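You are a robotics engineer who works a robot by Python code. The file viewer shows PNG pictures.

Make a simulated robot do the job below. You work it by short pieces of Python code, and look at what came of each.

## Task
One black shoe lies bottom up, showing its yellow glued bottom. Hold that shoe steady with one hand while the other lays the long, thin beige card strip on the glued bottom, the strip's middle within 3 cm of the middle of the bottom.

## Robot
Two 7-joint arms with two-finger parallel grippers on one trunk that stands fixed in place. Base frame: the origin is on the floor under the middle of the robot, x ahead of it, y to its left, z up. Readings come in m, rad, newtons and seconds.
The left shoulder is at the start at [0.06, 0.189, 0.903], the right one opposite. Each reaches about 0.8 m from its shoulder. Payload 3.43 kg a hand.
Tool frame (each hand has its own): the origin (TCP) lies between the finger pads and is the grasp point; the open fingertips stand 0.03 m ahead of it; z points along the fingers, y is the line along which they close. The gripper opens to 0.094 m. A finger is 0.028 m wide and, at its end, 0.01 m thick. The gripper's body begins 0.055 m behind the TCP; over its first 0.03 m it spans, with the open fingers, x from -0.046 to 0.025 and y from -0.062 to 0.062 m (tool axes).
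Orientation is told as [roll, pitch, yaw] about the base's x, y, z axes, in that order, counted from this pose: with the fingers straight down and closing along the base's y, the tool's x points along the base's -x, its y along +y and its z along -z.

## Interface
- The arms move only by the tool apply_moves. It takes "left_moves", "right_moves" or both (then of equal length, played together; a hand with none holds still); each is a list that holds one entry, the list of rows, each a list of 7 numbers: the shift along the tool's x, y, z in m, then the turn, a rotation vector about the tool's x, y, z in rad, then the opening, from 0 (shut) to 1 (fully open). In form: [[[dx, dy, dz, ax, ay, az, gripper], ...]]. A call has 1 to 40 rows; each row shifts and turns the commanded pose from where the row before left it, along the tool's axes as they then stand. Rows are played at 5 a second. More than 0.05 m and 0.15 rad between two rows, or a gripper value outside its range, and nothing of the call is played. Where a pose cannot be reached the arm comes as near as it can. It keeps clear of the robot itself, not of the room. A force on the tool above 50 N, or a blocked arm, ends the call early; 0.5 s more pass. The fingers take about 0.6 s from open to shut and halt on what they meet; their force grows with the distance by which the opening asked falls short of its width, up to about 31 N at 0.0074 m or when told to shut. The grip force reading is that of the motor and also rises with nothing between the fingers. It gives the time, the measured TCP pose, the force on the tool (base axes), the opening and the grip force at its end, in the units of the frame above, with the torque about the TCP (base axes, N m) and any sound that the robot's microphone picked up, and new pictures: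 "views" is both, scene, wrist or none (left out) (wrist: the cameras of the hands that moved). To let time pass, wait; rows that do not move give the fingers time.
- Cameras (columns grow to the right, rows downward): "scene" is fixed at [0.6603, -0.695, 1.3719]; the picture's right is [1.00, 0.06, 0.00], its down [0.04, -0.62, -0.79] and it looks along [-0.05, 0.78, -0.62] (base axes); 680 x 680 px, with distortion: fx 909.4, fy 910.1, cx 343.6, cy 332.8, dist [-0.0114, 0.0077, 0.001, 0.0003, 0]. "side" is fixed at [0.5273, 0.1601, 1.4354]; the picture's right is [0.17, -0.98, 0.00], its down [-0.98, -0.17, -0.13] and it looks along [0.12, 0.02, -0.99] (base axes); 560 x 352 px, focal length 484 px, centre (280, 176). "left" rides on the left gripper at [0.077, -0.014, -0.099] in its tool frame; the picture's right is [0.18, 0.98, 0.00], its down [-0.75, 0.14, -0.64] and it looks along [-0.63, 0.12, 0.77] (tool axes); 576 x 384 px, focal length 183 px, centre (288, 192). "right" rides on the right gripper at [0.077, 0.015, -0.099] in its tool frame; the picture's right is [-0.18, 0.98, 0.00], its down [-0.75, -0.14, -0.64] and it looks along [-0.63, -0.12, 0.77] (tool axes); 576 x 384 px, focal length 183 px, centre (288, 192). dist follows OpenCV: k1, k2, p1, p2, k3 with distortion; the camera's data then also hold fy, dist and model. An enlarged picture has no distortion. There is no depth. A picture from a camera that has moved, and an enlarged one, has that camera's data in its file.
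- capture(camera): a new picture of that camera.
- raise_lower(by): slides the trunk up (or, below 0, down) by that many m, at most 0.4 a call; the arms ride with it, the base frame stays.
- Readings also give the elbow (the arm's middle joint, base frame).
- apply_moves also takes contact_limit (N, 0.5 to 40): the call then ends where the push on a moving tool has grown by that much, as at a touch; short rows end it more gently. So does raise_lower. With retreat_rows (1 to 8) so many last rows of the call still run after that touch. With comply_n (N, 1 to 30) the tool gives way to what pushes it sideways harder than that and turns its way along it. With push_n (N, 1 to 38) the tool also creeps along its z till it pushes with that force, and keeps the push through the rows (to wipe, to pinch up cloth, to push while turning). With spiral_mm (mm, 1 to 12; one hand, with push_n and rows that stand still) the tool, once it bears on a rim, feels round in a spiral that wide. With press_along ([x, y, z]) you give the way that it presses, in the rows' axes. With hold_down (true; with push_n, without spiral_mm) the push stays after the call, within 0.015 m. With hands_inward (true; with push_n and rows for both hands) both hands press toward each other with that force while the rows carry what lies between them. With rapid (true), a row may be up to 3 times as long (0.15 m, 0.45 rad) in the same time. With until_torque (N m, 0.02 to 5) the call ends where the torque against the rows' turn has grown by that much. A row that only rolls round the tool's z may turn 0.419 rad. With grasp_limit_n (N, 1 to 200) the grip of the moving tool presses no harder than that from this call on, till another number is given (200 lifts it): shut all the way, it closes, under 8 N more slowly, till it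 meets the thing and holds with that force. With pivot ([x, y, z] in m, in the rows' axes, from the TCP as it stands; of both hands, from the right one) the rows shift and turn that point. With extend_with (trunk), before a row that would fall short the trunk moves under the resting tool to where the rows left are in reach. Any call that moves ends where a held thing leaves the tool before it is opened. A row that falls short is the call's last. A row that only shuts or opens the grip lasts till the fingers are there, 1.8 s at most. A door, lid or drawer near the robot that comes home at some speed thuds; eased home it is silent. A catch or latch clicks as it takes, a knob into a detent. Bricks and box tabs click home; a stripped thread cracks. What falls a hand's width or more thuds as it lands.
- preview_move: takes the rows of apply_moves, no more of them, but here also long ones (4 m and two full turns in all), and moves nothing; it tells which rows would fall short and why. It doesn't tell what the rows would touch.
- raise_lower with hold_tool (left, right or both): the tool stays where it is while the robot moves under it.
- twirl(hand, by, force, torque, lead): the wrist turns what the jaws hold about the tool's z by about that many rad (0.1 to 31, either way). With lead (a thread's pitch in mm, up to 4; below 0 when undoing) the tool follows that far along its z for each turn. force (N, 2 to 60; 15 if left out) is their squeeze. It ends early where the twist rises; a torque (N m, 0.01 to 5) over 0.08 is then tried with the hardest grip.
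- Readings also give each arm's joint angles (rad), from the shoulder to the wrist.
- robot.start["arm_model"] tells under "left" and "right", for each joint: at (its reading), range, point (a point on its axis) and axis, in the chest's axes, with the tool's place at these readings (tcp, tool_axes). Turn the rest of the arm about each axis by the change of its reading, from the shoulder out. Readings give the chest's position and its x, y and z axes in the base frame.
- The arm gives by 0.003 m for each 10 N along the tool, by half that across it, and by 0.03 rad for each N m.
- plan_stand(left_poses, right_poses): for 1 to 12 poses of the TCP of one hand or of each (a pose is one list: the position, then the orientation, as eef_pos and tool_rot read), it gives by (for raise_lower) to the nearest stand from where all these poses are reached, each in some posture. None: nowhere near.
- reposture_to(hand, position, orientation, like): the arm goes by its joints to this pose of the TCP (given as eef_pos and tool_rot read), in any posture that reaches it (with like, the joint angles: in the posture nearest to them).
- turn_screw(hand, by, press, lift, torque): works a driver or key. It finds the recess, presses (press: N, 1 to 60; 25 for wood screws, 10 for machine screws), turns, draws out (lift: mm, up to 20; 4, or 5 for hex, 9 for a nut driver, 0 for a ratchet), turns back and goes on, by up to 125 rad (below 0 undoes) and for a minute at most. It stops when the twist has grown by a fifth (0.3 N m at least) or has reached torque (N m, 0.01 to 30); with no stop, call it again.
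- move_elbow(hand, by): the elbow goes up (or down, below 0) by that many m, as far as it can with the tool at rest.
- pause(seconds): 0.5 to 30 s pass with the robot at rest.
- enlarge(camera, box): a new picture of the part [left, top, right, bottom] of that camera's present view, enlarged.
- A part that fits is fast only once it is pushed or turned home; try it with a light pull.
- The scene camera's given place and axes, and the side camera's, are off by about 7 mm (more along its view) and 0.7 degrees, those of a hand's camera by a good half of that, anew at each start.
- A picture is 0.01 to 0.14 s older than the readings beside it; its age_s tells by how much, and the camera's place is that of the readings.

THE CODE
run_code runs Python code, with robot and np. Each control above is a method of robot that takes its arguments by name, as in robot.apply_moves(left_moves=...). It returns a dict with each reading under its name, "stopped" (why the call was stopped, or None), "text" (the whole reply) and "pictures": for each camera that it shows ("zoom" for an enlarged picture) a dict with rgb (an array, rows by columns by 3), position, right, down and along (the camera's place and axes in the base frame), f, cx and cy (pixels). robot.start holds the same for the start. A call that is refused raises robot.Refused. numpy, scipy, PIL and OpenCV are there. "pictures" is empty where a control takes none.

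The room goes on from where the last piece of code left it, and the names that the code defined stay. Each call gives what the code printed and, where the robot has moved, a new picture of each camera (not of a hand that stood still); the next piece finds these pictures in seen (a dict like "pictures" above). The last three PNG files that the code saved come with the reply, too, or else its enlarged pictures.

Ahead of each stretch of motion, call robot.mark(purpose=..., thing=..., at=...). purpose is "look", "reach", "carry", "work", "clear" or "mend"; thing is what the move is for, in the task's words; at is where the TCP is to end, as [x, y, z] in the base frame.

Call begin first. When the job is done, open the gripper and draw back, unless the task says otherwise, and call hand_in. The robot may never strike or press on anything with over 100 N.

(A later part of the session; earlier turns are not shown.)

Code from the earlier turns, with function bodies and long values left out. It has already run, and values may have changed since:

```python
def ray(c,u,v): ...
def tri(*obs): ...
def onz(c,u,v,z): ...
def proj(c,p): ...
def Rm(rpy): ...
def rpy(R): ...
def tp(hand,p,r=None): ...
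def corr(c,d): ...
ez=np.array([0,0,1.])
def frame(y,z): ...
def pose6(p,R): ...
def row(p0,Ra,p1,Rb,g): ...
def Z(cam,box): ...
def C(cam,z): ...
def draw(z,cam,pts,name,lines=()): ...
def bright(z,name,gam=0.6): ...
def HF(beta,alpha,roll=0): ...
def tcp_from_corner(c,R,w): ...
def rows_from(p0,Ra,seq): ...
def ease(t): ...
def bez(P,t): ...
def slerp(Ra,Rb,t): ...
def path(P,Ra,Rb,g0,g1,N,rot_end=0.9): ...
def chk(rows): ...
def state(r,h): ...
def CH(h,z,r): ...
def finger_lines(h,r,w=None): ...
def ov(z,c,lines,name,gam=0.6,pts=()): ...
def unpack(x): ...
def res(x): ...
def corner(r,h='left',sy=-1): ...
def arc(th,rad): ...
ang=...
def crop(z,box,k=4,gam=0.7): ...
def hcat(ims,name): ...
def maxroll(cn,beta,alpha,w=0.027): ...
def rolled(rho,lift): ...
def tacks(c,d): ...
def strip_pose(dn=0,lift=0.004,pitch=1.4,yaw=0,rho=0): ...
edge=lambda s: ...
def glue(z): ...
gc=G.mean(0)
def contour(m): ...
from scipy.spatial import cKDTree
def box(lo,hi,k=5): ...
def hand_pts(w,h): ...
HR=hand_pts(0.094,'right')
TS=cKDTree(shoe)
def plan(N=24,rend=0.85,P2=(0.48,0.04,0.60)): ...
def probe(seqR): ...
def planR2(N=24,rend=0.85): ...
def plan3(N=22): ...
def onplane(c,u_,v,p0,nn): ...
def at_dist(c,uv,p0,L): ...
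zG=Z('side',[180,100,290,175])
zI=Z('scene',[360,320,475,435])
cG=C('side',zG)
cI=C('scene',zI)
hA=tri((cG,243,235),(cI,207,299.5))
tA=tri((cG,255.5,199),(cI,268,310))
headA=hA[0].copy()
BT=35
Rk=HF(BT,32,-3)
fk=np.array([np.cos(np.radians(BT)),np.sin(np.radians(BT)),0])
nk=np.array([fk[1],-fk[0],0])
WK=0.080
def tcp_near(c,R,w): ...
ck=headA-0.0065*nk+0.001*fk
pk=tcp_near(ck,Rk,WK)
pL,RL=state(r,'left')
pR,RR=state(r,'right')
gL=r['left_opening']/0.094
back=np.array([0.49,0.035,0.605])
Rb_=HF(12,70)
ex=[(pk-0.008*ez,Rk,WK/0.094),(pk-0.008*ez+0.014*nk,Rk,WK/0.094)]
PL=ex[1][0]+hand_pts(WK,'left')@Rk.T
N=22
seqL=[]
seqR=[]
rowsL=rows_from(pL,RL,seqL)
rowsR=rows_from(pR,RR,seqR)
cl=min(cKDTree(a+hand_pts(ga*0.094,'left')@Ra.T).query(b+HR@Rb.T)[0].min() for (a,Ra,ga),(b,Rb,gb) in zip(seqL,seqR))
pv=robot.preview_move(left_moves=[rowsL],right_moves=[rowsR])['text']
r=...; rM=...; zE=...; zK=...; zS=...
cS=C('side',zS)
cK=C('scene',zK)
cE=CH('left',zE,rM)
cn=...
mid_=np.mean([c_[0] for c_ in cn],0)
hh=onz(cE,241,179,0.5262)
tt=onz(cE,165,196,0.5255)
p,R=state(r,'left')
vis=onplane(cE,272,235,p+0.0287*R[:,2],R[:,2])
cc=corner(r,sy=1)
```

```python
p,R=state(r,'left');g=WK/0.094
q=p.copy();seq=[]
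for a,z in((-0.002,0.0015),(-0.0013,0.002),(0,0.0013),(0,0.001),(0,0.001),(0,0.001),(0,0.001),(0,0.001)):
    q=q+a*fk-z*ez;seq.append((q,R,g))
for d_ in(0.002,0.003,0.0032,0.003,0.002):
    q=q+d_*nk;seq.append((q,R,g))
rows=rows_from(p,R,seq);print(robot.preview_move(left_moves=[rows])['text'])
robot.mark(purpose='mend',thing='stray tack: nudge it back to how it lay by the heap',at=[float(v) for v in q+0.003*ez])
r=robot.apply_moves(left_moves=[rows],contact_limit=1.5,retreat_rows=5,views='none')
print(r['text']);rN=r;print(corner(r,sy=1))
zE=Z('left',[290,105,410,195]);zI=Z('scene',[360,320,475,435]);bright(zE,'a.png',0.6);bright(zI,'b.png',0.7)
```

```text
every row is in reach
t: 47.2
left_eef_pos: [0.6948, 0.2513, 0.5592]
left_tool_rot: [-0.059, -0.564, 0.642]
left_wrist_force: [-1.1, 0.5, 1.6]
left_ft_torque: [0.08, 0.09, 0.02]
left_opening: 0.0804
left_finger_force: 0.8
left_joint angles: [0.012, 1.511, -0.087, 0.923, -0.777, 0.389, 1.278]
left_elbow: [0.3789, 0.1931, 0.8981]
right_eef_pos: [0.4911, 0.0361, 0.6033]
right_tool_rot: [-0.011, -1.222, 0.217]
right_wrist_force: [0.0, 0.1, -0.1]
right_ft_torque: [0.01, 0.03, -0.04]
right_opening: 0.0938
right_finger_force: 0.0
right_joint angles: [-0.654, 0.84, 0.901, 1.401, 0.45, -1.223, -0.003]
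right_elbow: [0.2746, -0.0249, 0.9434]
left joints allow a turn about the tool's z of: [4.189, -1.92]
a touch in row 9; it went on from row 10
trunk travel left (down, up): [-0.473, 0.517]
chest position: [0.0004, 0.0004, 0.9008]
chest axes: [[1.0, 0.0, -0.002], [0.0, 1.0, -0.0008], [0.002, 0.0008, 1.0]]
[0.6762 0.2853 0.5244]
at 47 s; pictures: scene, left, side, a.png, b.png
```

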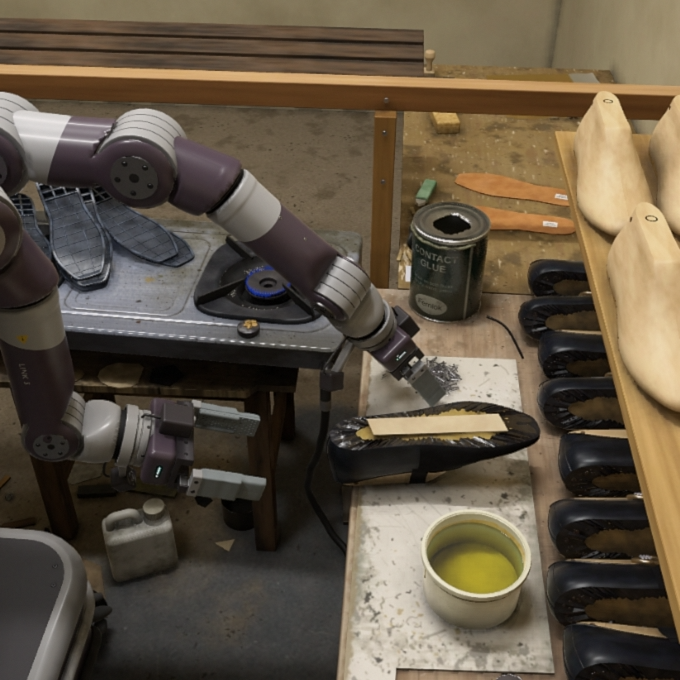

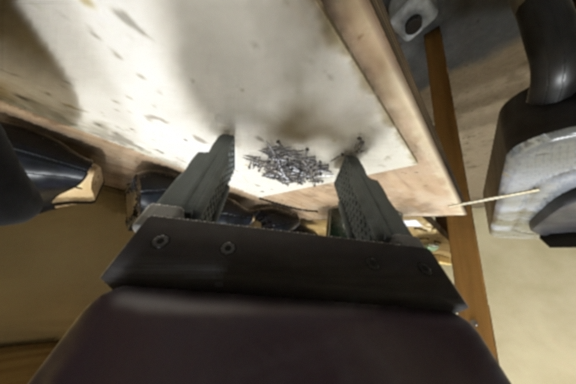

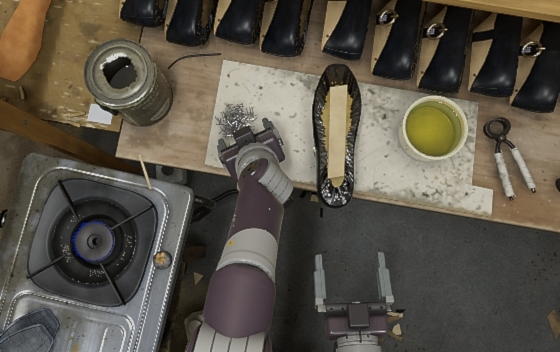

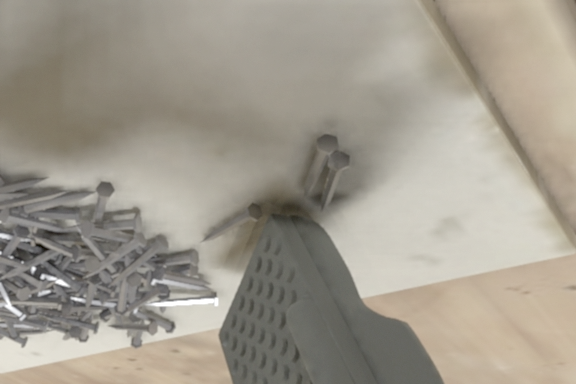

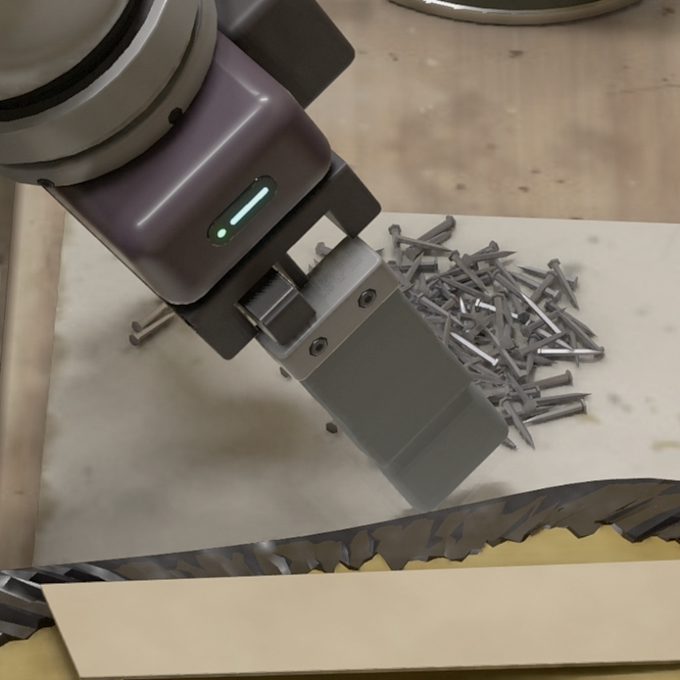

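```python
cE=CH('left',zE,rN)
hh=onz(cE,254,211,0.5262);tt=onz(cE,202,241,0.5255);print('A',hh,tt,ang(hh,tt))
for nm,a,b in(('C',(327,144),(305,196)),('B',(338,160),(321,211))):
    h_,t_=onz(cE,*a,0.5262),onz(cE,*b,0.5255);print(nm,h_,t_,ang(h_,t_))
```

```text
A [0.6733 0.2811 0.5262] [0.6874 0.2862 0.5255] 19.920780459141252
C [0.6551 0.2707 0.5262] [0.6647 0.2824 0.5255] 50.62147632236507
B [0.6556 0.2752 0.5262] [0.6647 0.2879 0.5255] 54.399693623277635
at 47 s; pictures: none, as the robot has not moved
```

```python
p,R=state(r,'left');endp=np.array([0.54,0.235,0.70]);Re=HF(15,18)
N=14;seq=[]
for i in range(1,N+1):
    t=i/N
    seq.append((bez([p,p+0.07*ez-0.008*nk,p+[-0.03,0.0,0.12],endp],ease(t)),slerp(R,Re,ease(np.clip((t-0.2)/0.8,0,1))),WK/0.094+(1-WK/0.094)*ease(np.clip((t-0.25)/0.5,0,1))))
rows=rows_from(p,R,seq)
pR,RR=state(r,'right')
cl=np.array([[cKDTree(a+hand_pts(ga*0.094,'left')@Ra.T).query(pR+HR@RR.T)[0].min(),TS.query(a+hand_pts(ga*0.094,'left')@Ra.T)[0].min()] for a,Ra,ga in seq]).min(0)
pv=robot.preview_move(left_moves=[rows])['text'];print(chk(rows),cl,pv)
if 'every' in pv and cl.min()>0.025:
    robot.mark(purpose='clear',thing='left hand away from the shoe and the bench',at=[float(v) for v in endp])
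    r=robot.apply_moves(left_moves=[rows],views='none');print(r['text'])
    zK=Z('scene',[325,345,545,520]);zS=Z('side',[280,55,400,215]);zG=Z('side',[180,100,290,175])
    bright(zK,'a.png',0.8);bright(zS,'b.png',0.8);bright(zG,'c.png',0.8)
```

```text
(14, np.float64(0.02482055102863094), np.float64(0.05828487444100952)) [0.0796 0.0361] every row is in reach
t: 50.9
left_eef_pos: [0.5383, 0.2363, 0.6984]
left_tool_rot: [-0.004, -0.316, 0.258]
left_wrist_force: [0.2, 0.3, 0.0]
left_ft_torque: [-0.01, 0.01, 0.02]
left_opening: 0.0924
left_finger_force: 0.0
left_joint angles: [0.075, 0.756, 0.01, 1.815, -0.215, 0.253, 0.382]
left_elbow: [0.304, 0.2081, 1.107]
right_eef_pos: [0.4911, 0.0362, 0.6032]
right_tool_rot: [-0.011, -1.222, 0.217]
right_wrist_force: [-0.1, -0.5, -1.2]
right_ft_torque: [0.01, 0.05, -0.02]
right_opening: 0.0938
right_finger_force: 0.0
right_joint angles: [-0.654, 0.84, 0.901, 1.401, 0.45, -1.223, -0.005]
right_elbow: [0.2746, -0.0249, 0.9434]
left joints allow a turn about the tool's z of: [3.316, -2.618]
trunk travel left (down, up): [-0.473, 0.517]
chest position: [0.0003, 0.0004, 0.9007]
chest axes: [[1.0, 0.0, -0.0018], [0.0, 1.0, -0.0008], [0.0018, 0.0008, 1.0]]
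at 51 s; pictures: scene, left, side, a.png, b.png, c.png
```

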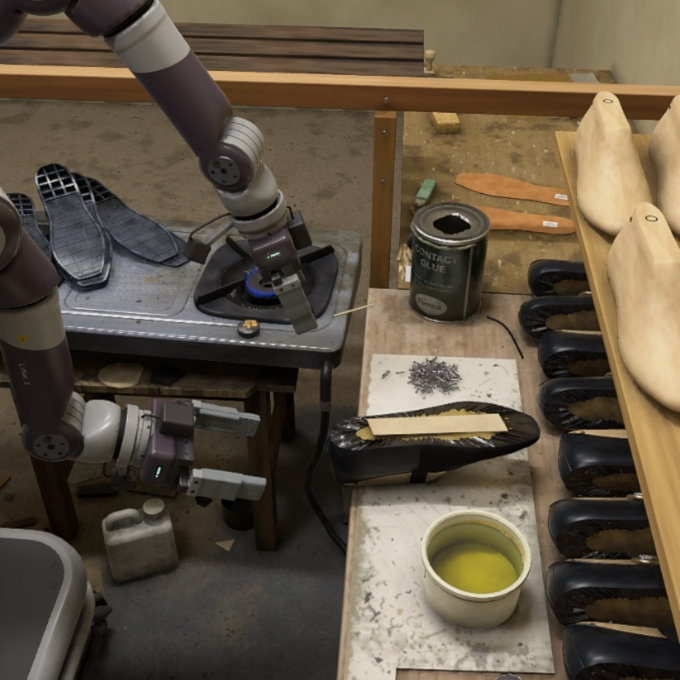

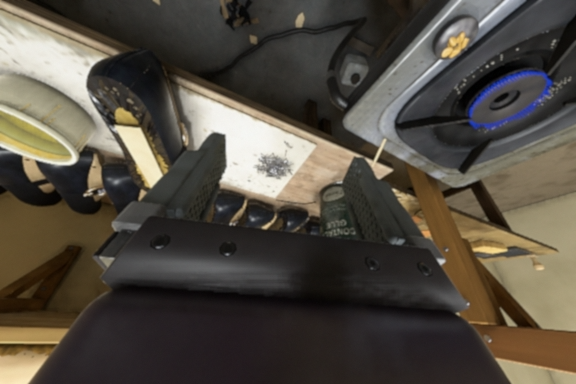

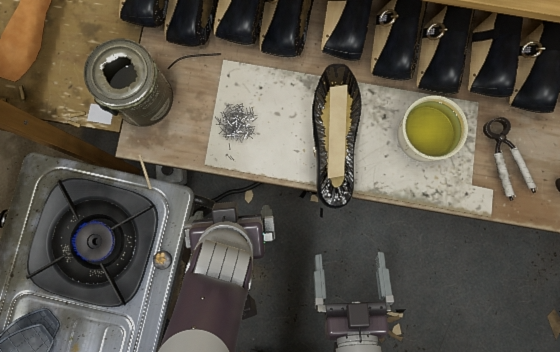

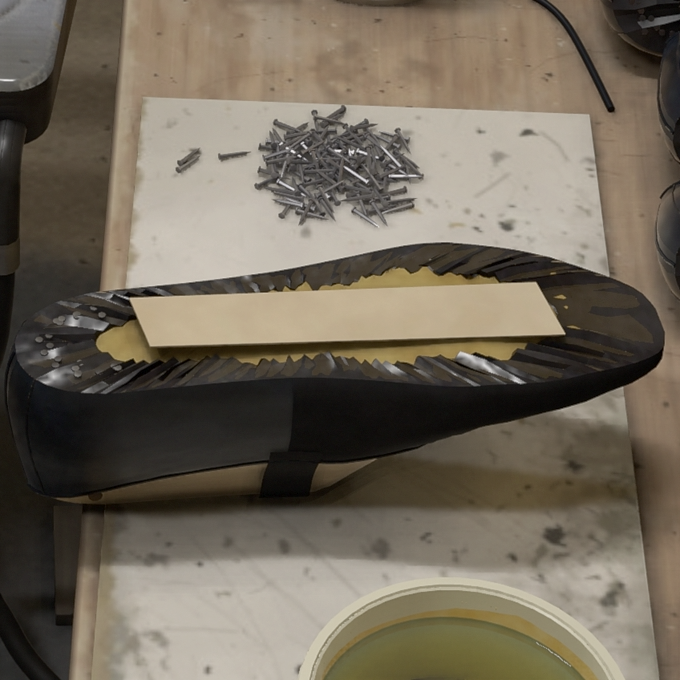

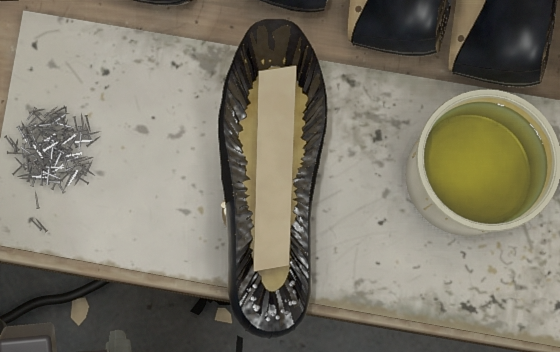

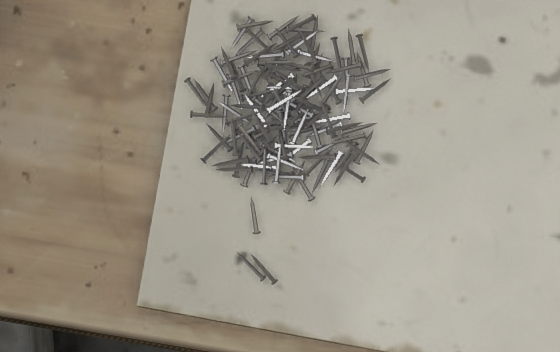

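```python
tacks(C('side',zG),{'A':((257,233),(251,195)),'B':((263,280),(239,253)),'C':((275,282),(251,255))})
cS=C('side',zS);cK=C('scene',zK)
cn=[tri((cS,*a),(cK,*b))[0] for a,b in(((258.5,71),(535,282)),((296,66),(566,335)),((288,266),(149,346)),((253,271),(129,298)))]
mid_=np.mean(cn,0);bm=(onz(cS,276,18,0.594)+onz(cS,268,338,0.585))/2
print('strip middle',mid_,'off the outline middle',np.linalg.norm((mid_-bm)[:2]),'off the glue centroid',np.linalg.norm((mid_-gc)[:2]))
```

```text
A [0.6748 0.2832 0.5263] heading 20 turned -13 moved 0.009 s,n head 0.0823 0.0288 tip 0.0974 0.0344
B [0.6562 0.2773 0.5263] heading 51 turned -20 moved 0.031 s,n head 0.0643 0.0214 tip 0.0791 0.0184
C [0.6562 0.2724 0.5263] heading 51 turned -19 moved 0.032 s,n head 0.0611 0.0251 tip 0.0759 0.0222
strip middle [0.7245 0.0946 0.6101] off the outline middle 0.0024502262578542083 off the glue centroid 0.0026122982121627317
at 51 s; pictures: none, as the robot has not moved
```

Request:
hand_in()

```text
Handed in.
```

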